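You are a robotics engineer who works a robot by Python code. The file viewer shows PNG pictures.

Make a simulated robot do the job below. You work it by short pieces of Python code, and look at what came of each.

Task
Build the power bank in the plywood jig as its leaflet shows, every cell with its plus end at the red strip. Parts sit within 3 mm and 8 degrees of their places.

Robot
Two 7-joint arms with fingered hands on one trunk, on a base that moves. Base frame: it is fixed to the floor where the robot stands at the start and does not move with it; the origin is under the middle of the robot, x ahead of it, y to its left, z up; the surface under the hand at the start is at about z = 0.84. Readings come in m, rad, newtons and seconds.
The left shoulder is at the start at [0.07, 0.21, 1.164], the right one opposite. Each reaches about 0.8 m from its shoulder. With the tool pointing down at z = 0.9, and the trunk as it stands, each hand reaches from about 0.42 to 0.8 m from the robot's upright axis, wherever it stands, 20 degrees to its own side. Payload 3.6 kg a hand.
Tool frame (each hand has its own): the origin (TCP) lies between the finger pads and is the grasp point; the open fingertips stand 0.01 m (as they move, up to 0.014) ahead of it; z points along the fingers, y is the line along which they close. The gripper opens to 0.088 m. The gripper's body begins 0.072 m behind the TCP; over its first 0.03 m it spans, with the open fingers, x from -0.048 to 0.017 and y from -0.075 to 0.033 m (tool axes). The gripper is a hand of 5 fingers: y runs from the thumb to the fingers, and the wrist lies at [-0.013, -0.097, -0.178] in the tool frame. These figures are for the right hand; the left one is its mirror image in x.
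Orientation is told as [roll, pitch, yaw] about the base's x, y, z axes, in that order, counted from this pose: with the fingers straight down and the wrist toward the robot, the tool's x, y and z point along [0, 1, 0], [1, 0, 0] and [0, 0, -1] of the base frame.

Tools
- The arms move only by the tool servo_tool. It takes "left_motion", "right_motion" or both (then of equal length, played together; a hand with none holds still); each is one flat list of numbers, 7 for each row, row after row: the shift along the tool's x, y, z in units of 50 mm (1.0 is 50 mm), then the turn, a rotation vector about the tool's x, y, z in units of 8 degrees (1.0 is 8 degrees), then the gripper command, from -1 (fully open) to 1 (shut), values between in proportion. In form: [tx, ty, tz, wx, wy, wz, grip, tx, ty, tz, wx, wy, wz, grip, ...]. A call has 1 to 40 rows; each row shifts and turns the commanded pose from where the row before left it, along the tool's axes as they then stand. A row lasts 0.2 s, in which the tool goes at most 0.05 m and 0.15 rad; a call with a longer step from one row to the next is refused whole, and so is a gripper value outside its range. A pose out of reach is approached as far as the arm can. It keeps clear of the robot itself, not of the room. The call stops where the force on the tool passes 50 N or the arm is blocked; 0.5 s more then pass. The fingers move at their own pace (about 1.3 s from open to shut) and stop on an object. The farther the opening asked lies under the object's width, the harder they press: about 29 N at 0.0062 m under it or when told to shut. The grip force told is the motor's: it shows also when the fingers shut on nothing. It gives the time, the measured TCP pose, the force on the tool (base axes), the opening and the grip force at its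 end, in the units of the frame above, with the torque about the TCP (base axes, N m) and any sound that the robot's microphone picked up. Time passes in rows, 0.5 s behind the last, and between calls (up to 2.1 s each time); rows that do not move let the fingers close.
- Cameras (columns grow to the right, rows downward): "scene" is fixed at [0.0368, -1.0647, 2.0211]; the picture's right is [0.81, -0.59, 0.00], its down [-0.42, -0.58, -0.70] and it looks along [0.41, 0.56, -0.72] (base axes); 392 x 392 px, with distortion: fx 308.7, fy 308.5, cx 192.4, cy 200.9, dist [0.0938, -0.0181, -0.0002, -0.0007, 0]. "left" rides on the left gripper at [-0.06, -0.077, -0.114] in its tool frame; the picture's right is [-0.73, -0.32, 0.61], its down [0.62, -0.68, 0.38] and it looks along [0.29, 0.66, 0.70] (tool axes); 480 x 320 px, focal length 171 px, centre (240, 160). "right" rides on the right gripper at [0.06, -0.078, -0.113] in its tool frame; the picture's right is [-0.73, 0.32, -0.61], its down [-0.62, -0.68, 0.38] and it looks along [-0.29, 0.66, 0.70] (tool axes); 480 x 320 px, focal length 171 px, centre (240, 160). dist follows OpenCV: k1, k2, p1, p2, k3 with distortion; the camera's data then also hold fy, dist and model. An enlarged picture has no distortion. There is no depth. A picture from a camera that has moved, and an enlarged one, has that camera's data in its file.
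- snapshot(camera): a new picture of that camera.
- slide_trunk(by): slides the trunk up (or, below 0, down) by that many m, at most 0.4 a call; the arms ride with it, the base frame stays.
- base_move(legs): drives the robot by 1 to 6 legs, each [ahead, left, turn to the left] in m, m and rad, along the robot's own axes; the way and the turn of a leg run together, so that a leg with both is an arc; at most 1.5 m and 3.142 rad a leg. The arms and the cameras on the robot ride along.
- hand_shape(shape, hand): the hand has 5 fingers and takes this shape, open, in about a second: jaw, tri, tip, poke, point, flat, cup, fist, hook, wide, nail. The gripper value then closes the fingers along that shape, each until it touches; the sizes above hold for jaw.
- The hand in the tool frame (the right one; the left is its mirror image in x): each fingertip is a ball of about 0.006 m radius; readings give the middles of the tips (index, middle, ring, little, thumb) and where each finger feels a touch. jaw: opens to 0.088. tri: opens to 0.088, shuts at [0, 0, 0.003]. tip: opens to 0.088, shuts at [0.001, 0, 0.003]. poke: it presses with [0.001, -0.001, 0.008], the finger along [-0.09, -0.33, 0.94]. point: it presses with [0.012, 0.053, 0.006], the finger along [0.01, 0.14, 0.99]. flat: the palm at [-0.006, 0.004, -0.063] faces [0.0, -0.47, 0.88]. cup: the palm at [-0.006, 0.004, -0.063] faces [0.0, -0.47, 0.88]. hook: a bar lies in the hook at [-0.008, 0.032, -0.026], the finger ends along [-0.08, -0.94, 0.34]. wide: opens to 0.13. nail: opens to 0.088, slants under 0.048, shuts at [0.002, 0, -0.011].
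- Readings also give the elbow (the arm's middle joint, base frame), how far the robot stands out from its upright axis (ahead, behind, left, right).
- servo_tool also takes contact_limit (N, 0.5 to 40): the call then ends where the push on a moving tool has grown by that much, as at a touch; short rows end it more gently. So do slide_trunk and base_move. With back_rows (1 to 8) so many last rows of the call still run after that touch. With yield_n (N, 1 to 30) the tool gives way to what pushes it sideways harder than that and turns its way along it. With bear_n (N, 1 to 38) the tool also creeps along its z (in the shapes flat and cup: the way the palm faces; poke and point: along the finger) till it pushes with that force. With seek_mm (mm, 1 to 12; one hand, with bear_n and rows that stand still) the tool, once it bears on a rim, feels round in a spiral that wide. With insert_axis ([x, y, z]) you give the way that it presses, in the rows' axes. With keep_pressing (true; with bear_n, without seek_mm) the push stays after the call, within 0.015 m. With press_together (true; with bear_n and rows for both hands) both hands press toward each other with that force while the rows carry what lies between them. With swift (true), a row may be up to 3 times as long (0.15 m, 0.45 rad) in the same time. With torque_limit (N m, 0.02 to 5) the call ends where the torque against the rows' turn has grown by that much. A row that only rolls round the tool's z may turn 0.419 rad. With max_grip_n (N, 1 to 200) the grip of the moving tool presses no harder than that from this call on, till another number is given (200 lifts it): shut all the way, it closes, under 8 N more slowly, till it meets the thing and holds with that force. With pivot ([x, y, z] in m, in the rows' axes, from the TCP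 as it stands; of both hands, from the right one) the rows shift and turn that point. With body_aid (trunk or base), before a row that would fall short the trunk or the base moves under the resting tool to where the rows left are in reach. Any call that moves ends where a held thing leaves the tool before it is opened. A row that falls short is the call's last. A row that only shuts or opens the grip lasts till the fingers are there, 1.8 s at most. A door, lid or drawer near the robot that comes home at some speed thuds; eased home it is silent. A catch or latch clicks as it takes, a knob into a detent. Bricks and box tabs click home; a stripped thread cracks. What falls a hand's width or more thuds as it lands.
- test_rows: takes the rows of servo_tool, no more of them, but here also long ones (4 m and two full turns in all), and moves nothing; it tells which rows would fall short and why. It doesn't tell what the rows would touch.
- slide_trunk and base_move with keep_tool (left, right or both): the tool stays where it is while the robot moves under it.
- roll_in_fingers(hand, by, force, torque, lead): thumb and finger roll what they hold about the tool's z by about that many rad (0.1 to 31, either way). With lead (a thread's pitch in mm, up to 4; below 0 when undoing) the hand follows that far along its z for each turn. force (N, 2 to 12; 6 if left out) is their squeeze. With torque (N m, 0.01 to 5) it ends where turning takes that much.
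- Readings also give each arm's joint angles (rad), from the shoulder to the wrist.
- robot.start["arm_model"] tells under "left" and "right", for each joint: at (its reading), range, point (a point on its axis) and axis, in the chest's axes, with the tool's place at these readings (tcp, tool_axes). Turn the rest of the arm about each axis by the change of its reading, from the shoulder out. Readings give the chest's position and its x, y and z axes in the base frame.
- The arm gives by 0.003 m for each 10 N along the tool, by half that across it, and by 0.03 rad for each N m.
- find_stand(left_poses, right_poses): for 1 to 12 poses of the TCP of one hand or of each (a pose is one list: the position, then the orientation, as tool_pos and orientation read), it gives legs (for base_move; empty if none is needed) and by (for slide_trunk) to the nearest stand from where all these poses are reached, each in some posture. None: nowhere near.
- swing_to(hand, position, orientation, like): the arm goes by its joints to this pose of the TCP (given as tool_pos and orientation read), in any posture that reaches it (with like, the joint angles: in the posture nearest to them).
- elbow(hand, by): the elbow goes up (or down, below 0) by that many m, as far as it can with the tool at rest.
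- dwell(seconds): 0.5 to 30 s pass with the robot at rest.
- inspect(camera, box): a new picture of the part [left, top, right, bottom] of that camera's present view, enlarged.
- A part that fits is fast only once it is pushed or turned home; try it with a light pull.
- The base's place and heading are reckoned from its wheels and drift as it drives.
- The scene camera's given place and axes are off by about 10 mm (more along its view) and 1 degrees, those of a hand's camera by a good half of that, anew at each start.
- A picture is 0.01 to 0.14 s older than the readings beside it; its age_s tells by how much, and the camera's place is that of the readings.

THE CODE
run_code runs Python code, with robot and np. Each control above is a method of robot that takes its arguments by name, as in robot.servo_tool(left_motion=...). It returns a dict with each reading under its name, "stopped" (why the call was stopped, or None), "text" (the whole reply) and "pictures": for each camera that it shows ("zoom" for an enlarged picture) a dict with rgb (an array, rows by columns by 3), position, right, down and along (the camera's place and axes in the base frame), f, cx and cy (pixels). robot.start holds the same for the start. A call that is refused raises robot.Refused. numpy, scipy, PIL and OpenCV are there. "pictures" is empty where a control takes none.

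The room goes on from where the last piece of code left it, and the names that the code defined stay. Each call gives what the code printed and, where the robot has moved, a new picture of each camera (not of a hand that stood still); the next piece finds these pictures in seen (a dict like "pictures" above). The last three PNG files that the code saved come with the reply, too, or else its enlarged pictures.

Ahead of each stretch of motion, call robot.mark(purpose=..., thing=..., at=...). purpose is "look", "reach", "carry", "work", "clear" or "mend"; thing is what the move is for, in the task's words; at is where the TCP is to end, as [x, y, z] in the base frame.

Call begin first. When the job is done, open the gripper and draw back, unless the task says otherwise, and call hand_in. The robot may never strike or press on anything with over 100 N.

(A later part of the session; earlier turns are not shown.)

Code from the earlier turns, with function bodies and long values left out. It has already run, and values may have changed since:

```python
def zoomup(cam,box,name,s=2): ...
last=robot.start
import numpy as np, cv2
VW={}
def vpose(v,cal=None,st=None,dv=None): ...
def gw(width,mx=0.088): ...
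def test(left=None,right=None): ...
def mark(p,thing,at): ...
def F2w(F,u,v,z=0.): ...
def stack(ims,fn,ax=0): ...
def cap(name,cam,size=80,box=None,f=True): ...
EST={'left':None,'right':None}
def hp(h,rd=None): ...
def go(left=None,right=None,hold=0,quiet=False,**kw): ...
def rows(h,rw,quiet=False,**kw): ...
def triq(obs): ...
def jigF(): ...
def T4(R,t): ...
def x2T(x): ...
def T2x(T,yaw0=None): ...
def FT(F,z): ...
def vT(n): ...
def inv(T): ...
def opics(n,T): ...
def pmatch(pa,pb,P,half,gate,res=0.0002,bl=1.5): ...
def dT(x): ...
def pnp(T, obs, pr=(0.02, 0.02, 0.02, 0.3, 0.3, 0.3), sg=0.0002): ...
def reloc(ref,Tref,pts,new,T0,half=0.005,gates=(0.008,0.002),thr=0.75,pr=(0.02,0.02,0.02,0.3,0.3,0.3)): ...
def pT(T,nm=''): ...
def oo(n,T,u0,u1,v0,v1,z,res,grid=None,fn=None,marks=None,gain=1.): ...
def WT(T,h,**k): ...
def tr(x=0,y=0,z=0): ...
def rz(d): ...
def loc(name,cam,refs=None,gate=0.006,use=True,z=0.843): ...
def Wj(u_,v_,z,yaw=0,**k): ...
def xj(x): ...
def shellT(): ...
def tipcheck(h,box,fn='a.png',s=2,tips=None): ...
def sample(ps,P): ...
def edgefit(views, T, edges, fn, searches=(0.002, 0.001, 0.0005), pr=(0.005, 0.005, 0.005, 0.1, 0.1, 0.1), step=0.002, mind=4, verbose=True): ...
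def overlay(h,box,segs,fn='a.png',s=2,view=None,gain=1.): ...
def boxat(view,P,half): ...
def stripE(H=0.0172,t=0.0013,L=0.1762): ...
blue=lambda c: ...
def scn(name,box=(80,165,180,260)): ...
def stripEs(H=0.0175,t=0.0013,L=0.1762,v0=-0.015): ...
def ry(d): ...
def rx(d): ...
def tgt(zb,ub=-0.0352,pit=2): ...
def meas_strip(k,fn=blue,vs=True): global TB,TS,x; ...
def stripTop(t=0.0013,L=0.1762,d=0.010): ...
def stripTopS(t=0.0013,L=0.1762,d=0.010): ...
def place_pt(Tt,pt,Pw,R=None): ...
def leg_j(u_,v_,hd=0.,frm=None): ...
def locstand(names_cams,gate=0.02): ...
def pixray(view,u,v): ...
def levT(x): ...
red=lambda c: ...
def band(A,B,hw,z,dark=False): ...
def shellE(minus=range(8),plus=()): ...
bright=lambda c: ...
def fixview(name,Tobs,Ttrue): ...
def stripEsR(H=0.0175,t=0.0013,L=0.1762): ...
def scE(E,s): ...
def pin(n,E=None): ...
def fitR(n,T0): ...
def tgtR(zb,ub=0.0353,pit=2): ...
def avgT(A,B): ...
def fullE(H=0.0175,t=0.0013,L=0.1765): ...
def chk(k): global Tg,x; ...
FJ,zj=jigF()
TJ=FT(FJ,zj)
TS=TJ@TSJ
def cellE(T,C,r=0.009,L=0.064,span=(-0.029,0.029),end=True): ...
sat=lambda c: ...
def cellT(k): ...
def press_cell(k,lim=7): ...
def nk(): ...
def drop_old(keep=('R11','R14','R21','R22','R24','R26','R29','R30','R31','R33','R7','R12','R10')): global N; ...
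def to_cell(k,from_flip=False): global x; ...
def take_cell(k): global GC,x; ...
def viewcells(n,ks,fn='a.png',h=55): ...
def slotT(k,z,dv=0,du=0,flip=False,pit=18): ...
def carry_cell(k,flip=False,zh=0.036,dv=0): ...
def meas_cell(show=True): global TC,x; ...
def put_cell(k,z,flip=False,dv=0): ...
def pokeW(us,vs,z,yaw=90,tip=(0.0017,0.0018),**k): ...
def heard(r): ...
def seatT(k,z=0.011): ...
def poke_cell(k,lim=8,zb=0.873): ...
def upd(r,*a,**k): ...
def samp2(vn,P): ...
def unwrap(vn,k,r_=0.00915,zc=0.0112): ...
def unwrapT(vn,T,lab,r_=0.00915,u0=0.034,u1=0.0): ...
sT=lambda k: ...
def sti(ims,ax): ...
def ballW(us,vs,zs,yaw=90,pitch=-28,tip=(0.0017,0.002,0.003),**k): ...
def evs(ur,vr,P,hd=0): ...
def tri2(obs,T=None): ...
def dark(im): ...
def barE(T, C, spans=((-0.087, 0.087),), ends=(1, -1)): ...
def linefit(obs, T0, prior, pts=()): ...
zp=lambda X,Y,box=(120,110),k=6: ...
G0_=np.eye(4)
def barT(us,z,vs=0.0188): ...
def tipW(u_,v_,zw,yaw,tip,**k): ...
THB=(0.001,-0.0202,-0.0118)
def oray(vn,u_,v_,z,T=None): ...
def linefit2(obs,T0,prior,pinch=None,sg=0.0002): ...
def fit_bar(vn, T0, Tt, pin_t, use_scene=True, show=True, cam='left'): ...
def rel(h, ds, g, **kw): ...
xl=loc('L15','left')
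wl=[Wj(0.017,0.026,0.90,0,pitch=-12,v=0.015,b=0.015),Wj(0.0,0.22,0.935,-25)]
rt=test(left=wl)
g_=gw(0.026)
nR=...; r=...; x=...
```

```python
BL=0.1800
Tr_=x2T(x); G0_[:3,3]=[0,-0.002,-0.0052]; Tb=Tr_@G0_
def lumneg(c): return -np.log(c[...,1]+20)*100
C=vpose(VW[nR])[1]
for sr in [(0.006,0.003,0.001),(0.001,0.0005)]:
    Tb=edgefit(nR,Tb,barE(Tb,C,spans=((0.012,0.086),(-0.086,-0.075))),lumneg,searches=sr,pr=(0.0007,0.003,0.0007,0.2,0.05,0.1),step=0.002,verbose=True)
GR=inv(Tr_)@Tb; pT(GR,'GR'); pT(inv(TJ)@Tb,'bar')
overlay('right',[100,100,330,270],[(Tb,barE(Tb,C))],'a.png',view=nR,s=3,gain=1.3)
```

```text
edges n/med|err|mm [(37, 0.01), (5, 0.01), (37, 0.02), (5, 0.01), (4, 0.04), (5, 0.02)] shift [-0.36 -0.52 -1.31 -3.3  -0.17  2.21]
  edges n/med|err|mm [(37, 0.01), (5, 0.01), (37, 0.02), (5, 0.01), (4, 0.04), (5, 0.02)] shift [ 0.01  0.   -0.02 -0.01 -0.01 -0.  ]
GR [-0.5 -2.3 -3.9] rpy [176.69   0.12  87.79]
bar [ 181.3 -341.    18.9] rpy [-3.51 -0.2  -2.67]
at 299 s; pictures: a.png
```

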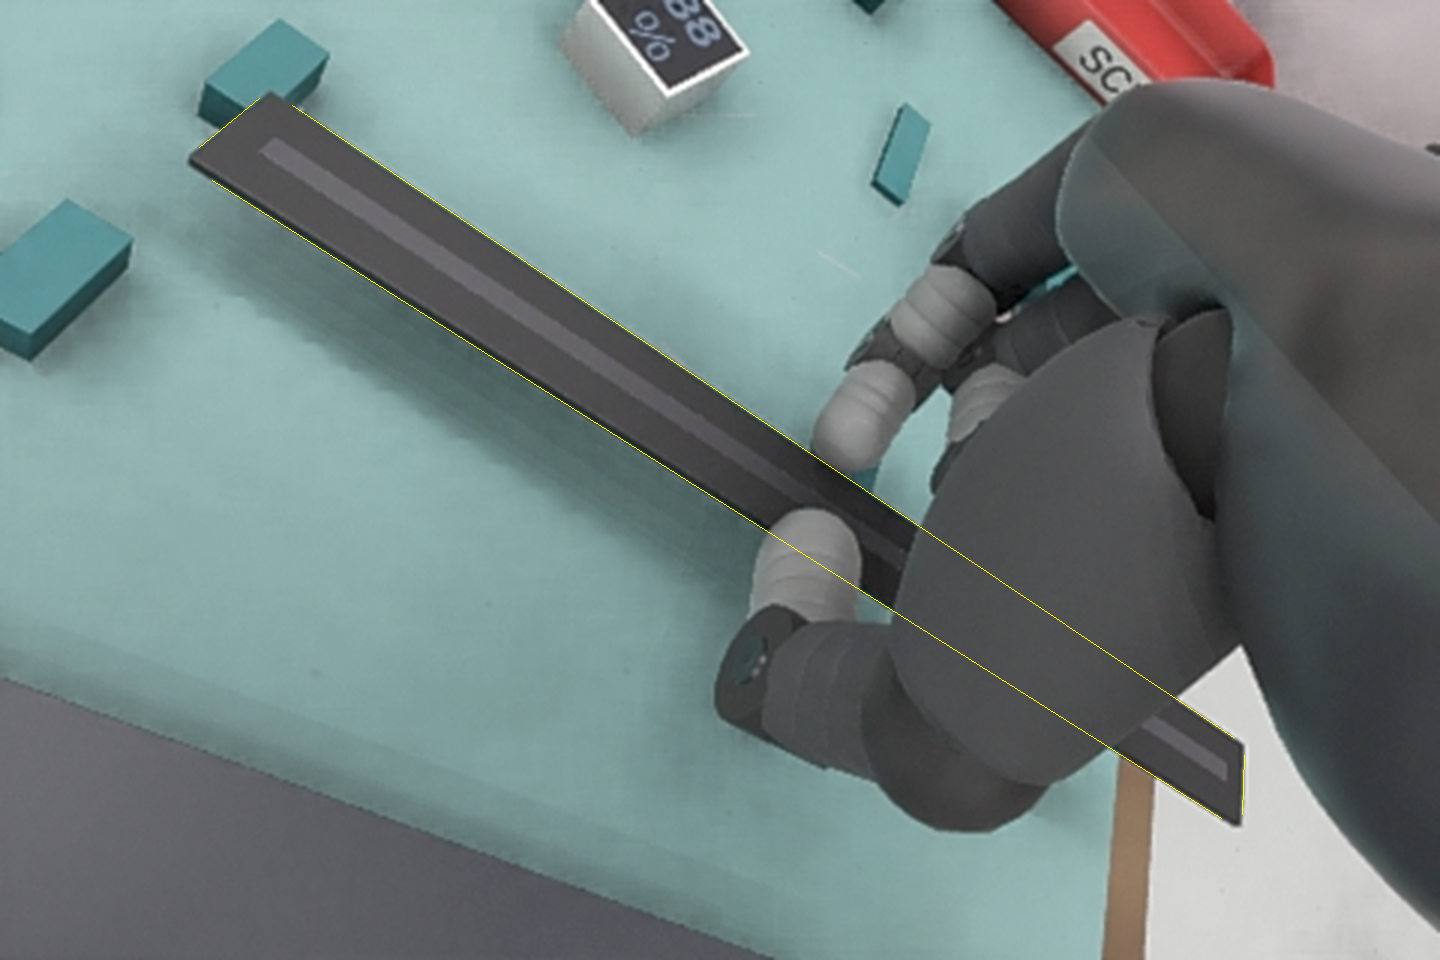

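```python
EST['right']=x
wr=[Wj(0.170,-0.315,0.895,-4,b=0.03),WT(barT(-0.0161,0.055,0.008)@inv(GR),'right',b=0.012),WT(barT(-0.0161,0.036,0.0183)@inv(GR),'right',v=0.008)]
rt=test(right=wr)
def meas_bar(show=True):
    global x,xl,GR,Tb,nR,nL
    drop_old(); nR='R%d'%nk(); x=loc(nR,'right'); x=pin(nR); Tr_=x2T(x); Tb=Tr_@GR; C=vpose(VW[nR])[1]
    for sr in [(0.006,0.003,0.001),(0.001,0.0005)]:
        Tb=edgefit(nR,Tb,barE(Tb,C,spans=((0.012,0.086),(-0.086,-0.075))),lumneg,searches=sr,pr=(0.0005,0.001,0.0005,0.2,0.03,0.1),step=0.002,verbose=True)
    pT(inv(Tr_)@Tb,'GR'); pT(inv(TS)@Tb,'bar in shell')
    for s in (1,-1): print(np.round((inv(TS)@Tb@np.r_[0,s*BL/2,0,1])[:3]*1e3,1))
    if show: overlay('right',[100,100,330,270],[(Tb,barE(Tb,C))],'a.png',view=nR,s=3,gain=1.3)
    return inv(Tr_)@Tb
if 'every row' in rt['text']:
    r=go(right=wr,hold=1); G_=meas_bar()
    xl=loc('L16','left'); pin('L16')
    overlay('left',[290,0,480,170],[(Tb,barE(Tb,vpose(VW['L16'])[1]))],'b.png',view='L16',s=3,gain=1.3)
```

```text
rows 15 every row is in reach
right fingertips at the last pose, as now bent (base frame): [[0.302, 0.029, 0.889], [0.294, 0.015, 0.926], [0.295, 0.001, 0.932], [0.295, -0.01, 0.935], [0.28, 0.024, 0.89]]
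stopped: None | t 303.8 ['right_touch: [[-0.0011, 0.0056, -0.0053], -, -, -, [-0.0022, -0.0094, -0.0046]]', "right joints allow a turn about the tool's z of: [0.873, -2.967]"]
  right [0.2801 0.0139 0.8779] [3.32 0.97 8.55] F [0.4, 0.4, -0.4] T [0.01, -0.02, 0.01] w 0.0076 gf 5.2 mrg 0.08 
  err mm/deg right [-1.49 -1.56 -2.01  0.04  0.37  0.29]
R73 tracks (100, 300) dv [ 0.04 -0.26 -0.49 -1.51  0.59 -0.36]
  view-cmd mm/deg [-2.81 -1.86 -1.51  0.02  0.36  0.24]  view-read [-1.33 -0.3   0.5  -0.03 -0.01 -0.04]
  pin R73 [ 0.4 -0.6 -0.1] rpy [ 0.28 -0.07  0.07]
  edges n/med|err|mm [(34, 0.02), (5, 0.03), (37, 0.01), (5, 0.04), (5, 0.03), (5, 0.03)] shift [ 0.03  0.13 -0.04 -1.68 -0.81  0.62]
  edges n/med|err|mm [(34, 0.02), (5, 0.03), (37, 0.02), (5, 0.04), (5, 0.03), (5, 0.03)] shift [ 0.03  0.05 -0.04 -0.05 -0.04 -0.03]
GR [-0.4 -2.3 -3.8] rpy [174.95   0.92  87.14]
bar in shell [-19.4  17.9  34.4] rpy [-1.98 -0.4   0.78]
[-20.6 107.8  31.3]
[-18.2 -72.   37.6]
L16 tracks (124, 403) dv [-0.59  0.16 -0.03  4.38  2.09 -0.84]
  view-cmd mm/deg [-0.18 -1.5  -1.68  0.01 -0.23  0.33]  view-read [ 0.58 -0.18 -0.38  0.18  0.23  0.05]
  pin L16 [ 0.2 -0.4 -0.1] rpy [0.3  0.57 0.05]
at 304 s; pictures: scene, right, a.png, b.png
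```

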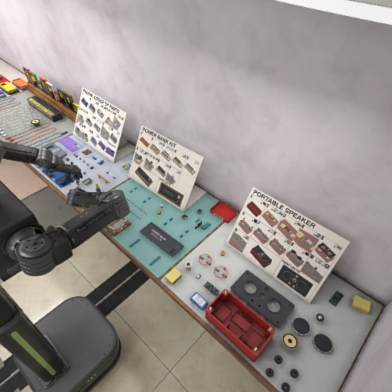

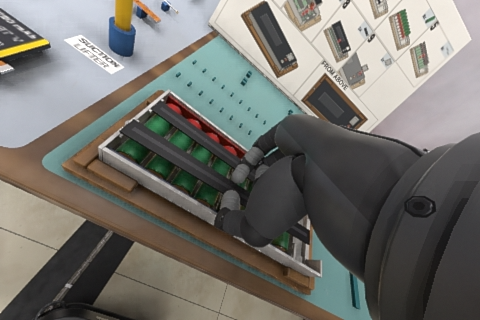

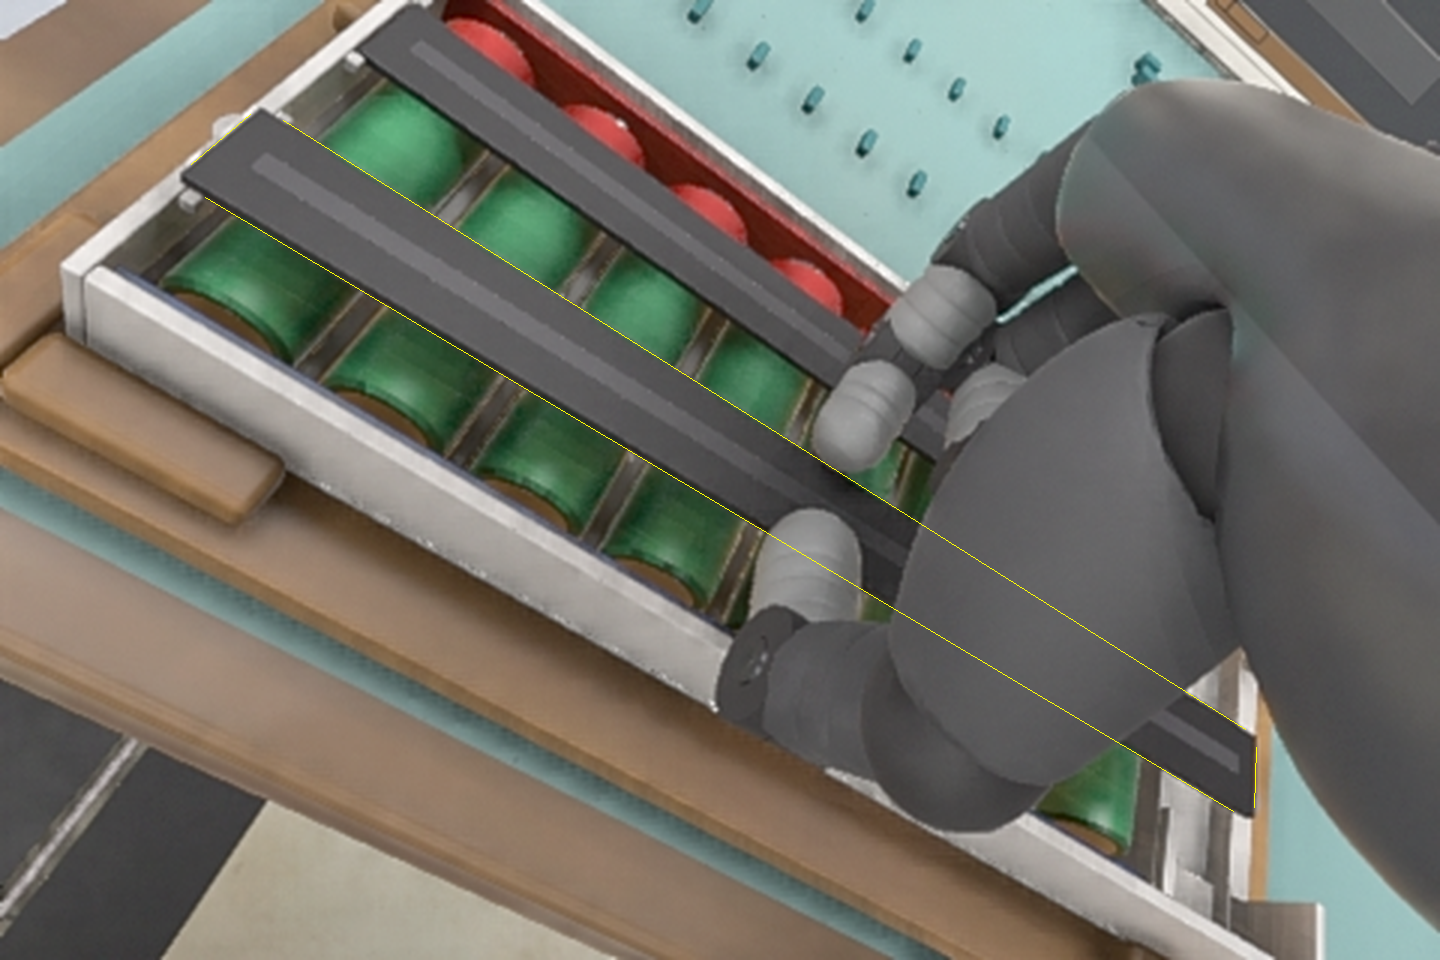

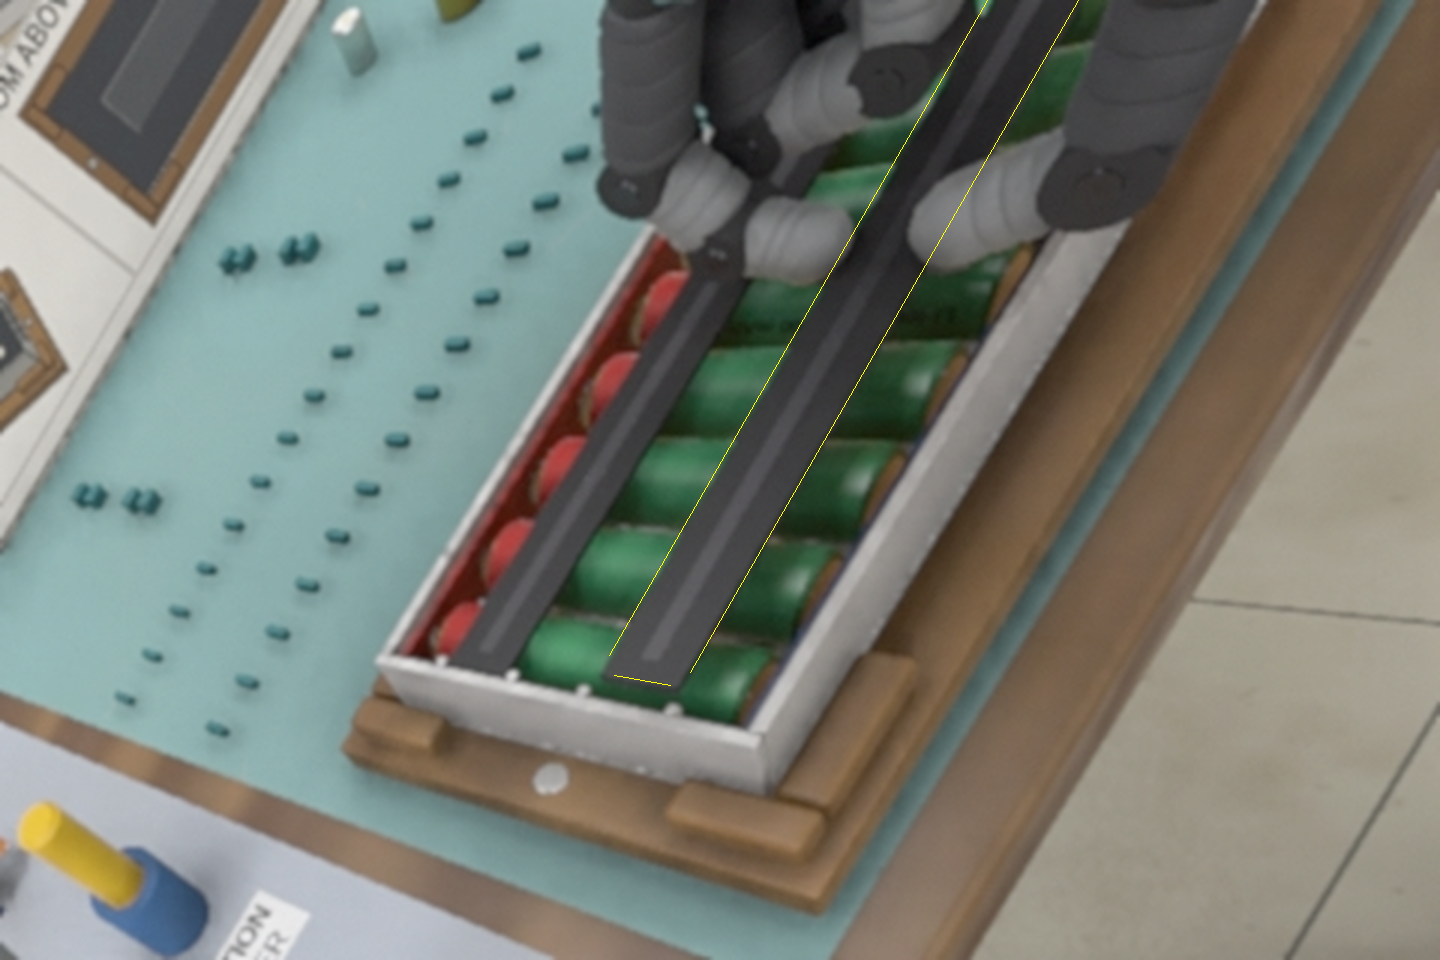

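```python
GR=G_; EST['right']=x
wr=[WT(barT(-0.0161,0.0268,0.0182)@inv(GR),'right',v=0.004,w=0.05)]
print(xj(wr[-1]['x'])); rt=test(right=wr); print(last['right_joint angles'])
if 'every row' in rt['text']:
    r=go(right=wr,hold=1); G_=meas_bar()
    cap('L17','left',f=False); VW['L17']['dv']=VW['L16']['dv'].copy(); pin('L17')
    stack([oo(v_,TS,-0.03,0.0,0.095,0.12,0.023,0.00005,0.002,gain=1.6) for v_ in [nR,'L17']]+[oo(nR,TS,-0.03,0.0,-0.08,-0.06,0.023,0.00005,0.002,gain=1.6)],'b.png',1)
    for v_ in [nR,'L17']: print(np.round((inv(TS)@np.r_[vpose(VW[v_])[1],1])[:3]*1e3))
```

```text
[-13.91  18.92 870.77   4.97   1.52  -2.77]
rows 4 every row is in reach
right fingertips at the last pose, as now bent (base frame): [[0.306, 0.03, 0.881], [0.298, 0.015, 0.919], [0.298, 0.0, 0.923], [0.298, -0.011, 0.926], [0.283, 0.024, 0.883]]
[1.433, -0.073, -2.051, 1.651, 0.74, -1.332, 2.072]
stopped: None | t 304.9 ['right_touch: [[-0.0009, 0.0054, -0.0046], -, -, -, [-0.0012, -0.0089, -0.006]]', "right joints allow a turn about the tool's z of: [0.873, -2.967]"]
  right [0.2842 0.0164 0.8728] [5.33 1.49 7.86] F [-0.5, 0.8, -0.1] T [0.01, 0.0, 0.01] w 0.0076 gf 4.7 mrg 0.12 
  err mm/deg right [ 2.73  1.11  2.03  0.36 -0.03  0.16]
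R74 tracks (123, 419) dv [ 0.07  0.7   0.94 -1.27  1.35  0.23]
  view-cmd mm/deg [1.59 0.02 1.06 0.28 0.08 0.18]  view-read [-1.13 -1.09 -0.97 -0.08  0.11  0.01]
  pin R74 [ 0.3 -0.2 -0.2] rpy [ 0.01 -0.14 -0.03]
  edges n/med|err|mm [(35, 0.02), (5, 0.07), (36, 0.02), (5, 0.04), (5, 0.02), (5, 0.17)] shift [-2.29 -1.33  3.92 -0.25  3.8  -0.56]
  edges n/med|err|mm [(32, 0.02), (4, 0.03), (34, 0.02), (5, 0.03), (5, 0.02), (5, 0.17)] shift [-0.07 -0.1   0.1   0.1   0.22  0.07]
GR [-1.5 -4.7 -7.9] rpy [174.8   -3.04  88.  ]
bar in shell [-17.1  16.6  32.1] rpy [ 0.11  4.22 -0.28]
[-16.6 106.6  32.3]
[-17.5 -73.4  31.9]
  pin L17 [-0.6  0.1  0.9] rpy [-0.29  0.37 -0.13]
[-82.  65. 145.]
[-103.  196.  194.]
at 305 s; pictures: scene, right, a.png, b.png
```

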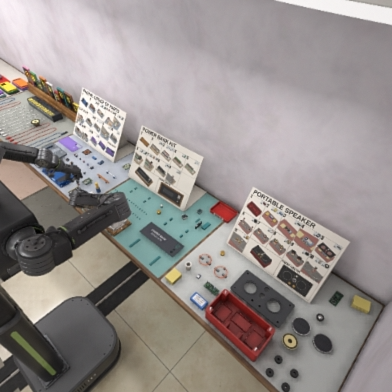

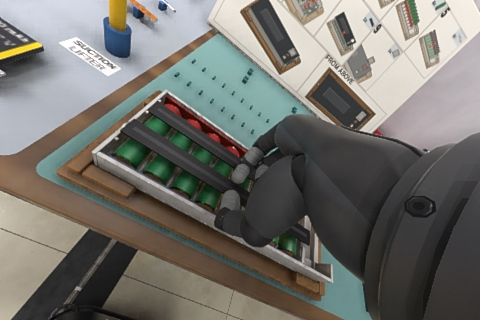

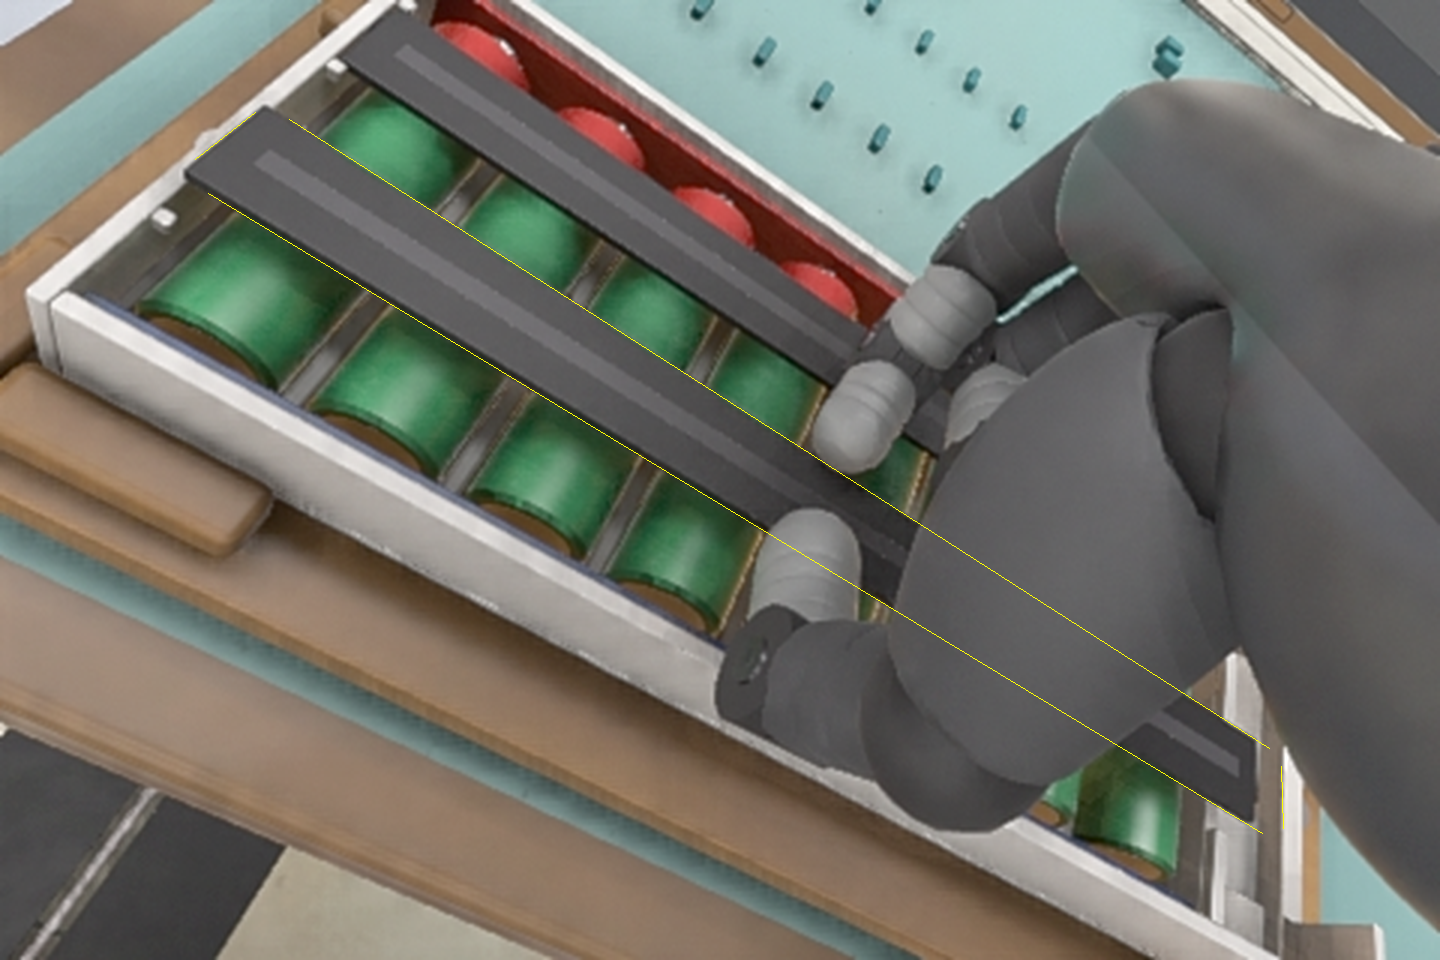

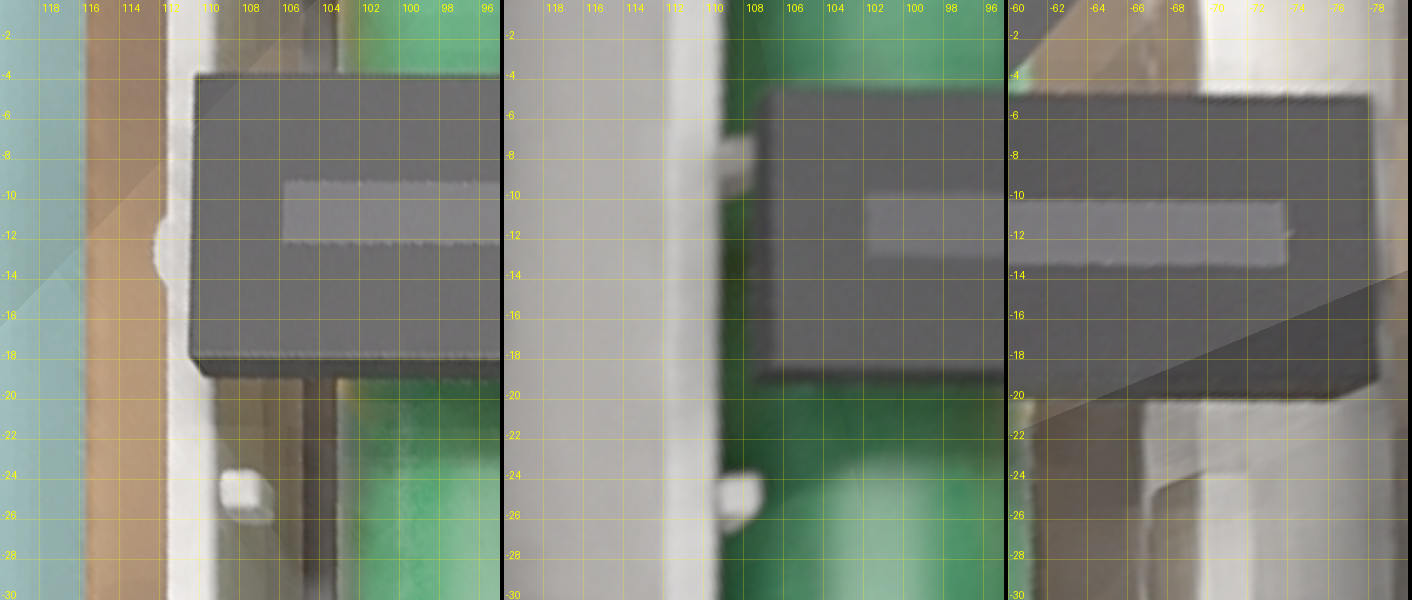

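```python
Tr_=x2T(x); pT(inv(TS)@Tr_@GR,'by old grip')
Tb=TS@tr(-0.0141,0.01845,0.0271)@rz(-0.5)@rx(-0.4); GR=inv(Tr_)@Tb; pT(GR,'GR'); BL=0.1805
EST['right']=x
r=go(right=[WT(barT(-0.016,0.0252,0.0183)@inv(GR),'right',v=0.002,w=0.05)],hold=1)
def look_bar():
    global x,nR
    drop_old(); nR='R%d'%nk(); x=loc(nR,'right'); x=pin(nR); pT(inv(TS)@x2T(x)@GR,'bar by grip')
    cap('L17','left',f=False); VW['L17']['dv']=VW['L16']['dv'].copy(); pin('L17')
    stack([oo(v_,TS,-0.03,0.0,0.095,0.12,0.023,0.00005,0.002,gain=1.6) for v_ in [nR,'L17']]+[oo(nR,TS,-0.03,0.0,-0.08,-0.06,0.023,0.00005,0.002,gain=1.6)],'b.png',1)
look_bar()
```

```text
by old grip [-14.7  18.1  28.1] rpy [0.27 0.21 0.2 ]
GR [-0.  -1.6 -2.8] rpy [174.3    1.19  87.82]
stopped: None | t 305.9 ['right_touch: [[0.0002, 0.0055, -0.0048], -, -, -, [0.0007, -0.0098, -0.0052]]', "right joints allow a turn about the tool's z of: [1.047, -2.967]"]
  right [0.2821 0.0152 0.8696] [5.84 1.09 8.55] F [0.4, -0.3, 0.4] T [-0.03, 0.0, 0.0] w 0.0076 gf 5.1 mrg 0.12 
  err mm/deg right [ 1.11  0.28 -0.53  0.21 -0.67  0.13]
R75 tracks (128, 553) dv [-0.28  0.66  0.45 -2.05  1.01 -0.7 ]
  view-cmd mm/deg [-0.14  0.05 -0.46  0.09 -0.38 -0.01]  view-read [-1.25 -0.23  0.07 -0.12  0.29 -0.14]
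  pin R75 [ 0.4  0.1 -0.2] rpy [-0.27 -0.44 -0.15]
bar by grip [-16.4  18.1  25.1] rpy [0.34 0.06 0.14]
  pin L17 [ 0.3 -0.  -0.5] rpy [ 0.17 -0.12  0.09]
at 306 s; pictures: scene, b.png
```

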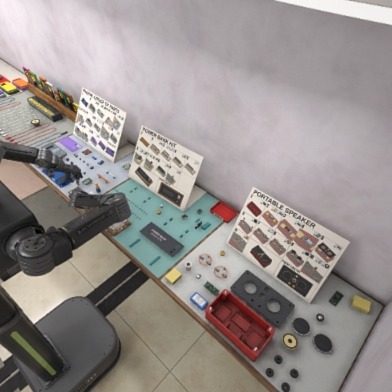

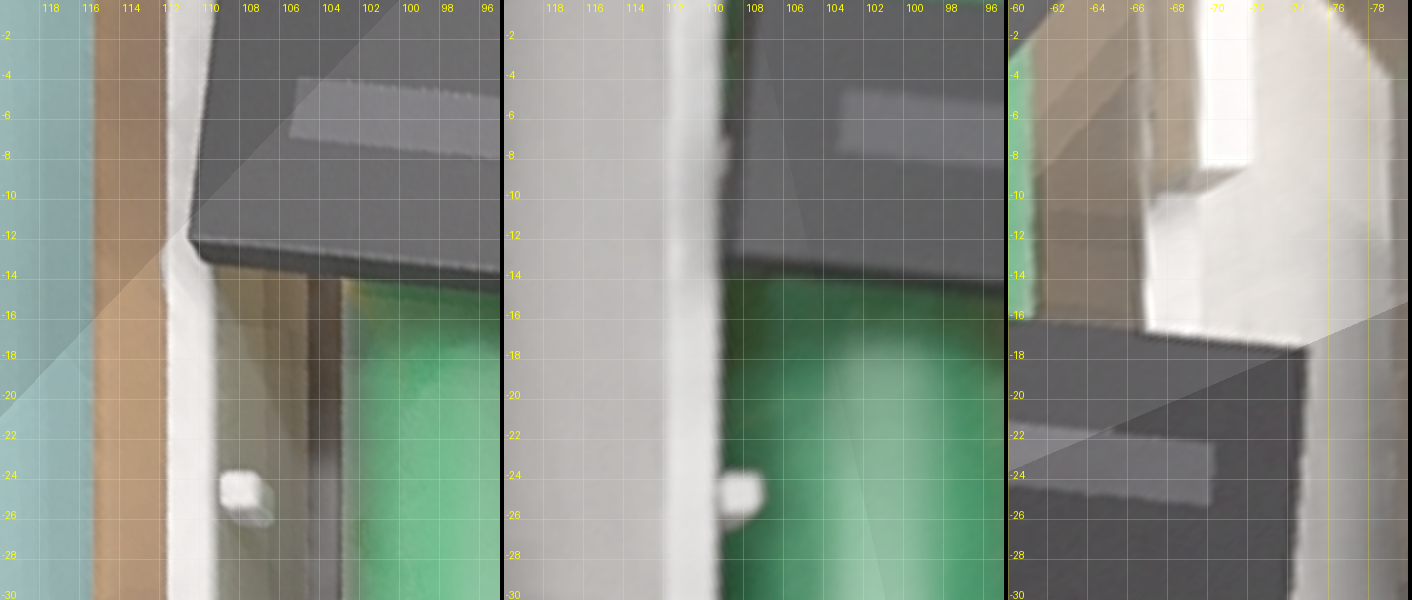

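```python
print(last['right_fingertips'])
zoomup('right',[100,100,330,270],'a.png',3); zoomup('left',[340,0,480,130],'b.png',3)
stack([oo(v_,TS,-0.045,0.01,-0.08,0.115,0.0246,0.00014,0.01,gain=1.4) for v_ in [nR,'L17']],'c.png',0)
```

```text
[[0.0028, 0.0091, -0.01], [-0.0069, -0.0021, -0.0484], [-0.0207, -0.0042, -0.0536], [-0.0309, -0.0056, -0.0583], [0.0027, -0.0144, -0.0103]]
at 306 s; pictures: a.png, b.png, c.png
```

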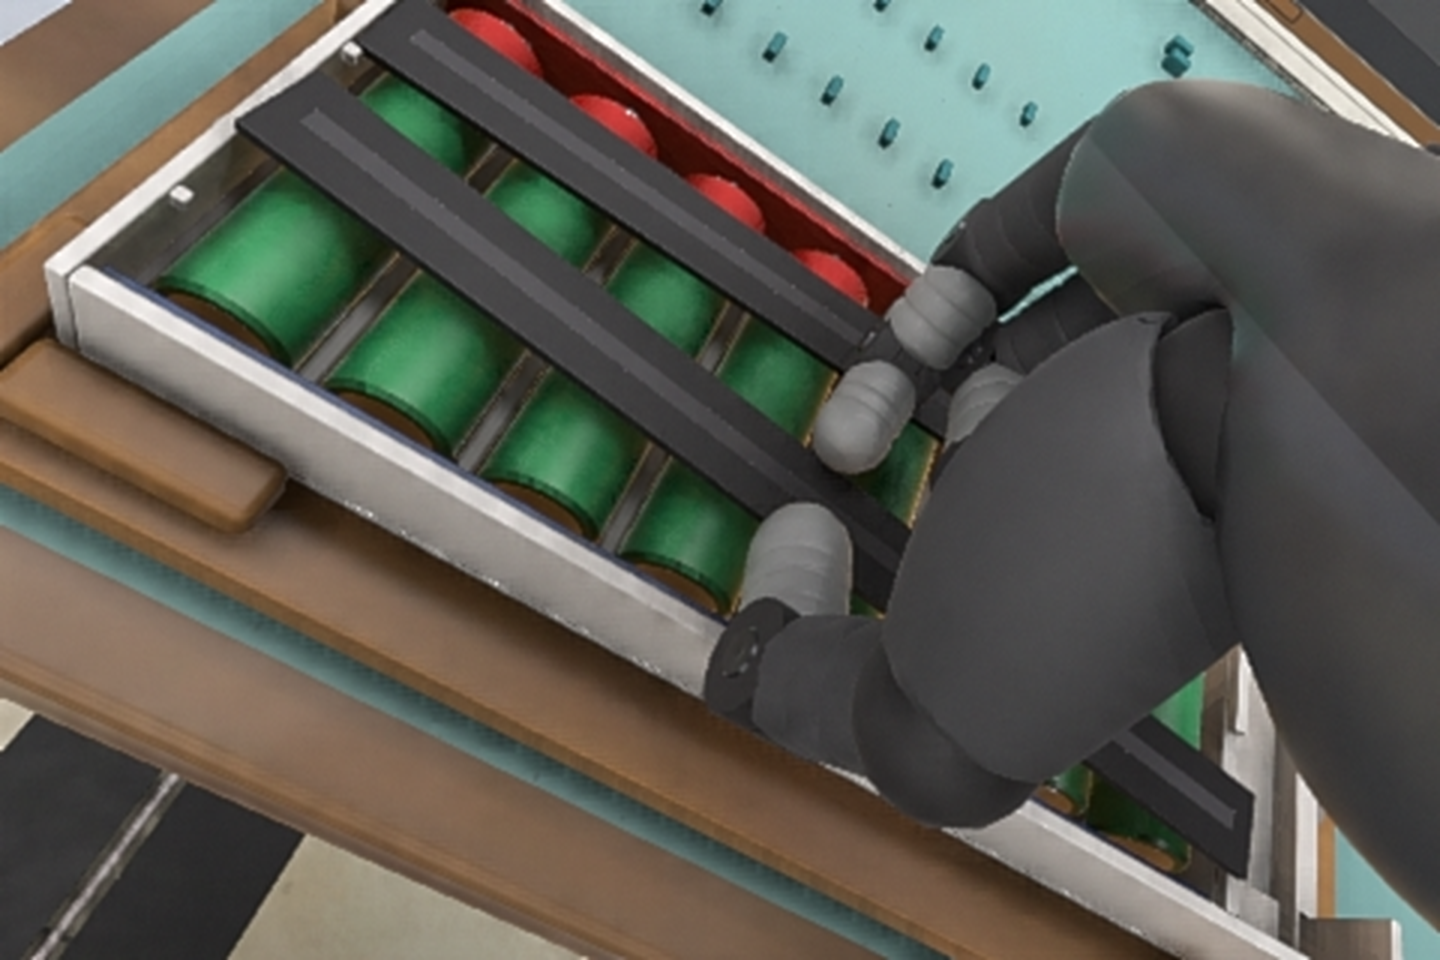

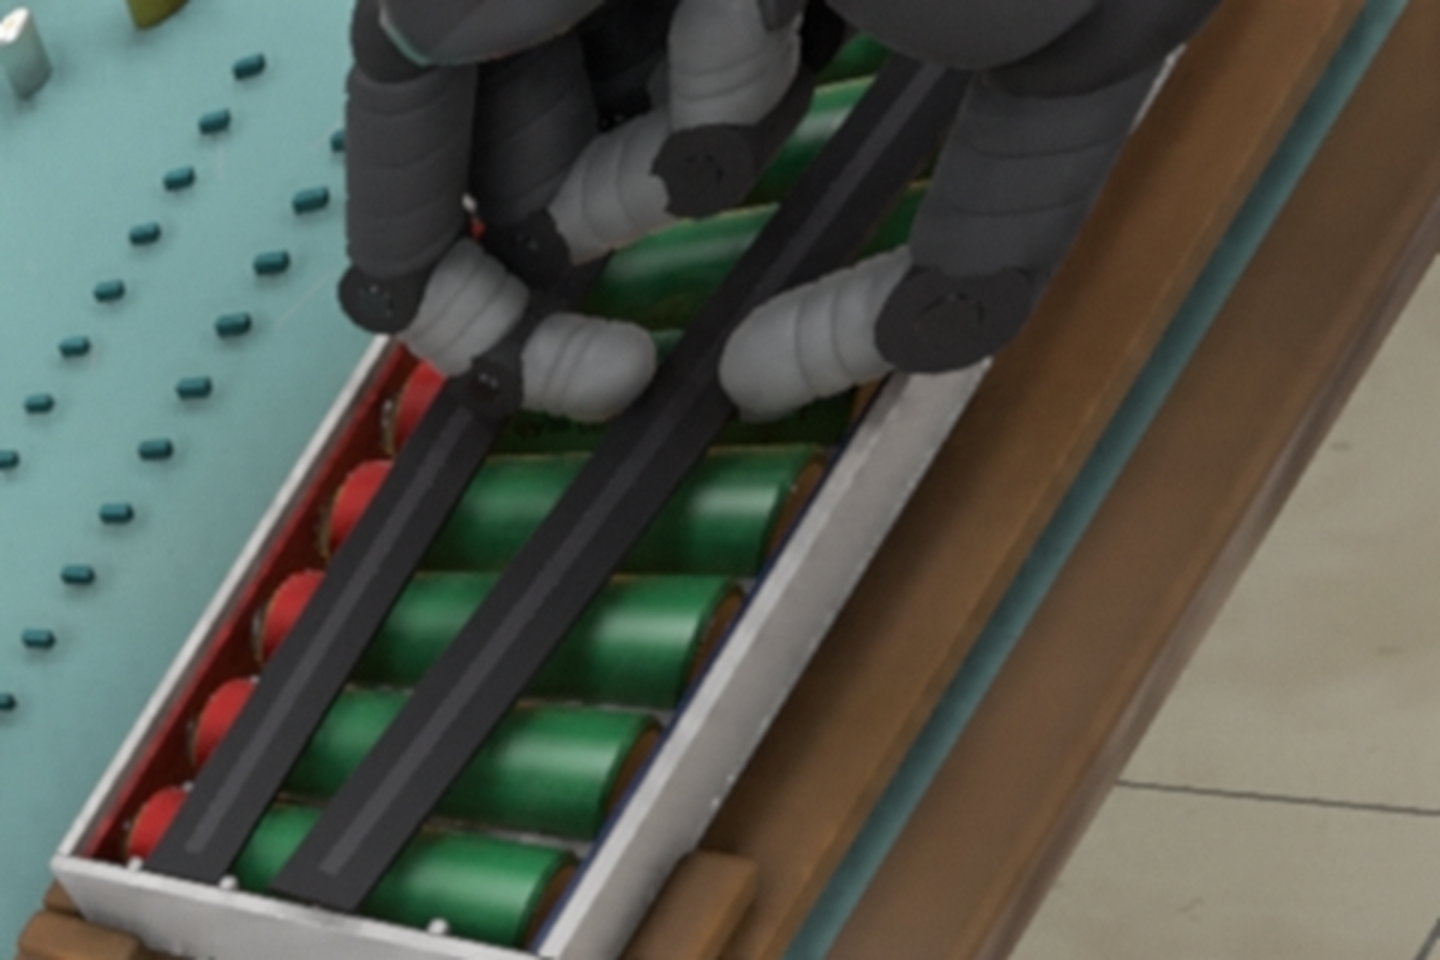

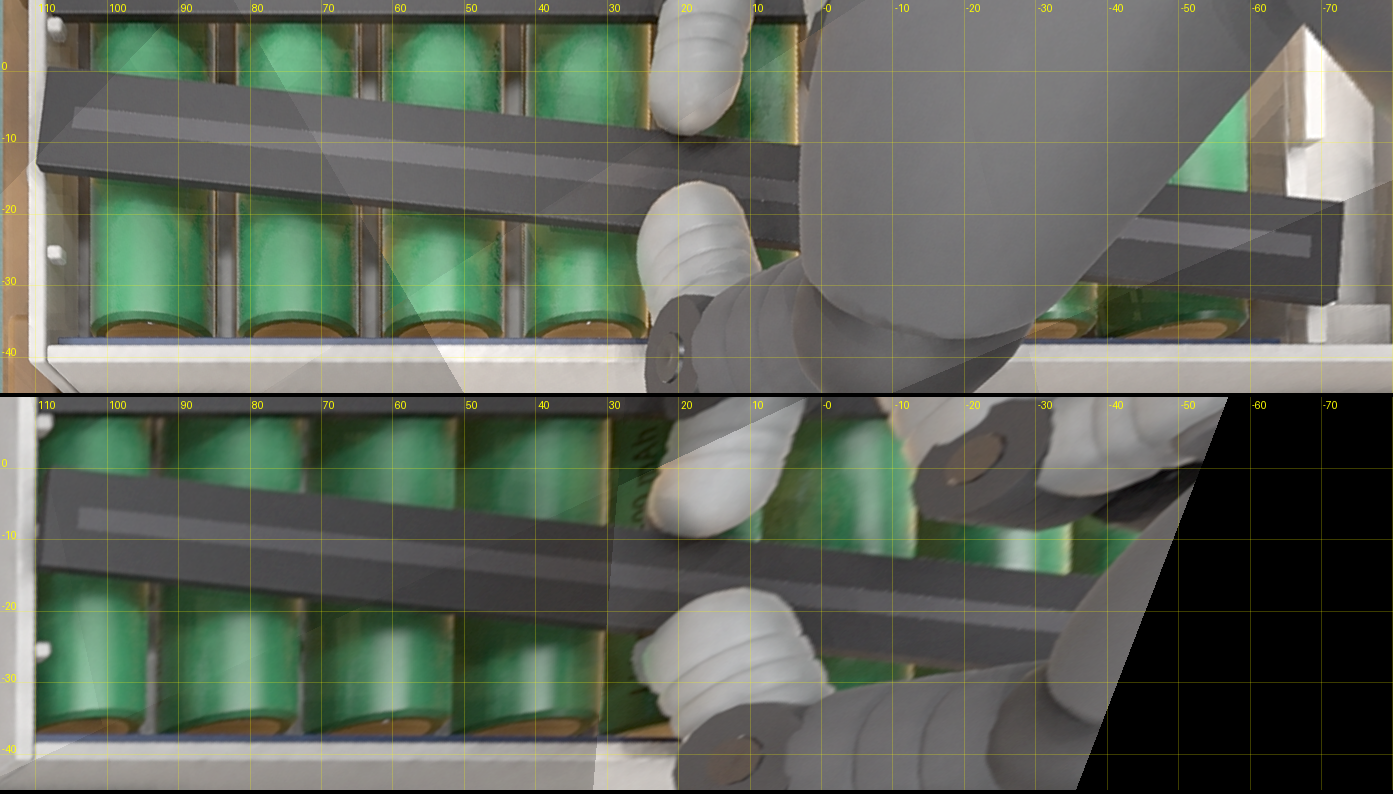

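```python
Tb=TS@tr(-0.0162,0.01915,0.0252)@rz(-6.15)@rx(-0.4); GR=inv(x2T(x))@Tb; pT(GR,'GR')
EST['right']=x
wr=[WT(barT(-0.016,0.0255,0.0183)@ry(1.5)@inv(GR),'right',v=0.002,w=0.04)]
print(xj(wr[-1]['x'])); rt=test(right=wr)
if 'every row' in rt['text']:
    r=go(right=wr,hold=1); look_bar()
```

```text
GR [ 1.  -1.5 -2.8] rpy [173.73   1.9   94.08]
[-14.7   17.88 870.33   6.52   3.29   4.26]
rows 5 every row is in reach
right fingertips at the last pose, as now bent (base frame): [[0.304, 0.029, 0.879], [0.299, 0.013, 0.917], [0.302, -0.001, 0.921], [0.303, -0.012, 0.924], [0.282, 0.022, 0.882]]
stopped: None | t 307.2 ['right_touch: [[0.0, 0.0054, -0.0051], -, -, -, [-0.0006, -0.0106, -0.0055]]', "right joints allow a turn about the tool's z of: [1.222, -2.793]"]
  right [0.2819 0.0133 0.8694] [ 6.25  2.86 14.39] F [1.0, -0.1, 0.1] T [-0.02, 0.01, -0.04] w 0.0077 gf 4.9 mrg 0.22 
  err mm/deg right [ 1.01 -0.75 -0.93 -0.28 -0.43 -0.34]
R76 tracks (164, 738) dv [ 0.48  0.13 -0.76  0.46  2.85 -0.36]
  view-cmd mm/deg [ 0.42 -0.95 -0.29 -0.26 -0.27 -0.44]  view-read [-0.59 -0.2   0.63  0.02  0.16 -0.11]
  pin R76 [-0.  -0.3 -0. ] rpy [0.26 0.04 0.08]
bar by grip [-15.7  17.8  25.1] rpy [-0.49  1.17 -0.52]
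  pin L17 [ 0. -0. -0.] rpy [-0.11 -0.05 -0.06]
at 307 s; pictures: scene, right, b.png
```

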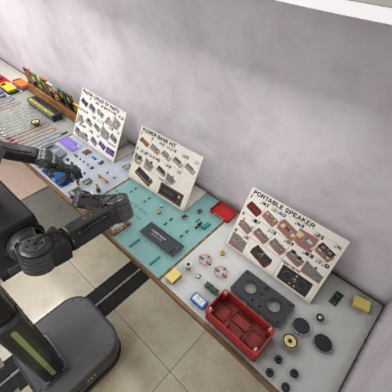

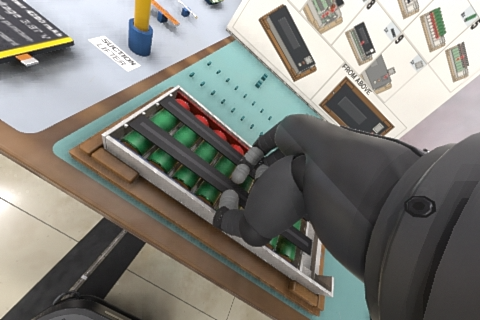

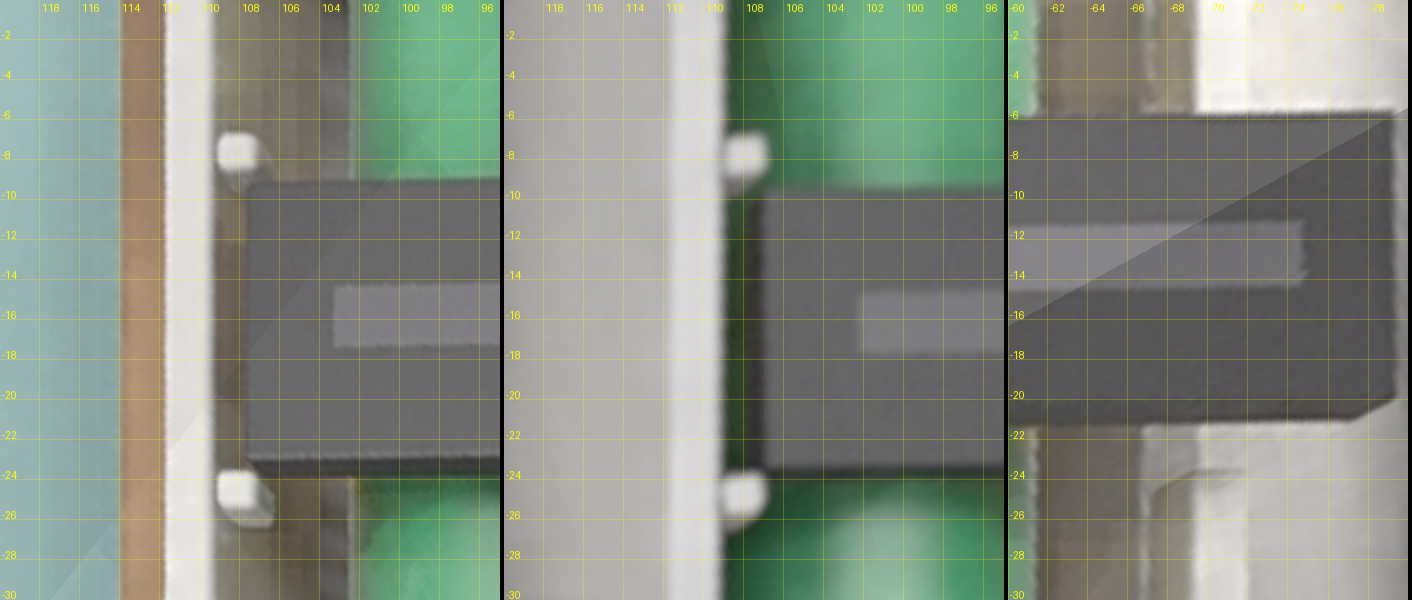

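```python
r=rel('right',[(-0.1,0.5,-1.0),(-0.1,0.4,-1.0),(0,0,-1.0),(0,0,-1.0),(0,0,-0.7)],1,contact_limit=4)
look_bar()
```

```text
stopped: None | t 308.5 ['right_touch: [[0.0001, 0.0042, -0.0049], -, -, -, [-0.0004, -0.0101, -0.0048]]', "right joints allow a turn about the tool's z of: [1.047, -2.793]"]
  right [0.2812 0.0145 0.8676] [ 6.42  2.81 14.45] F [1.3, -0.4, 2.8] T [0.03, -0.07, -0.05] w 0.0079 gf 5.1 mrg 0.22 
R77 tracks (156, 707) dv [-1.05  0.74  0.55 -4.67  4.15 -2.05]
  view-cmd mm/deg [-0.1   0.39 -1.07 -0.16  0.23 -0.07]  view-read [-0.1   0.39 -1.07 -0.16  0.23 -0.07]
  pin R77 [ 0.3  0.2 -0.1] rpy [-0.23 -0.28 -0.14]
bar by grip [-16.   18.7  22. ] rpy [-0.01  1.5  -0.2 ]
  pin L17 [-0.3  0.1  0.5] rpy [-0.11  0.22 -0.07]
at 309 s; pictures: scene, right, b.png
```

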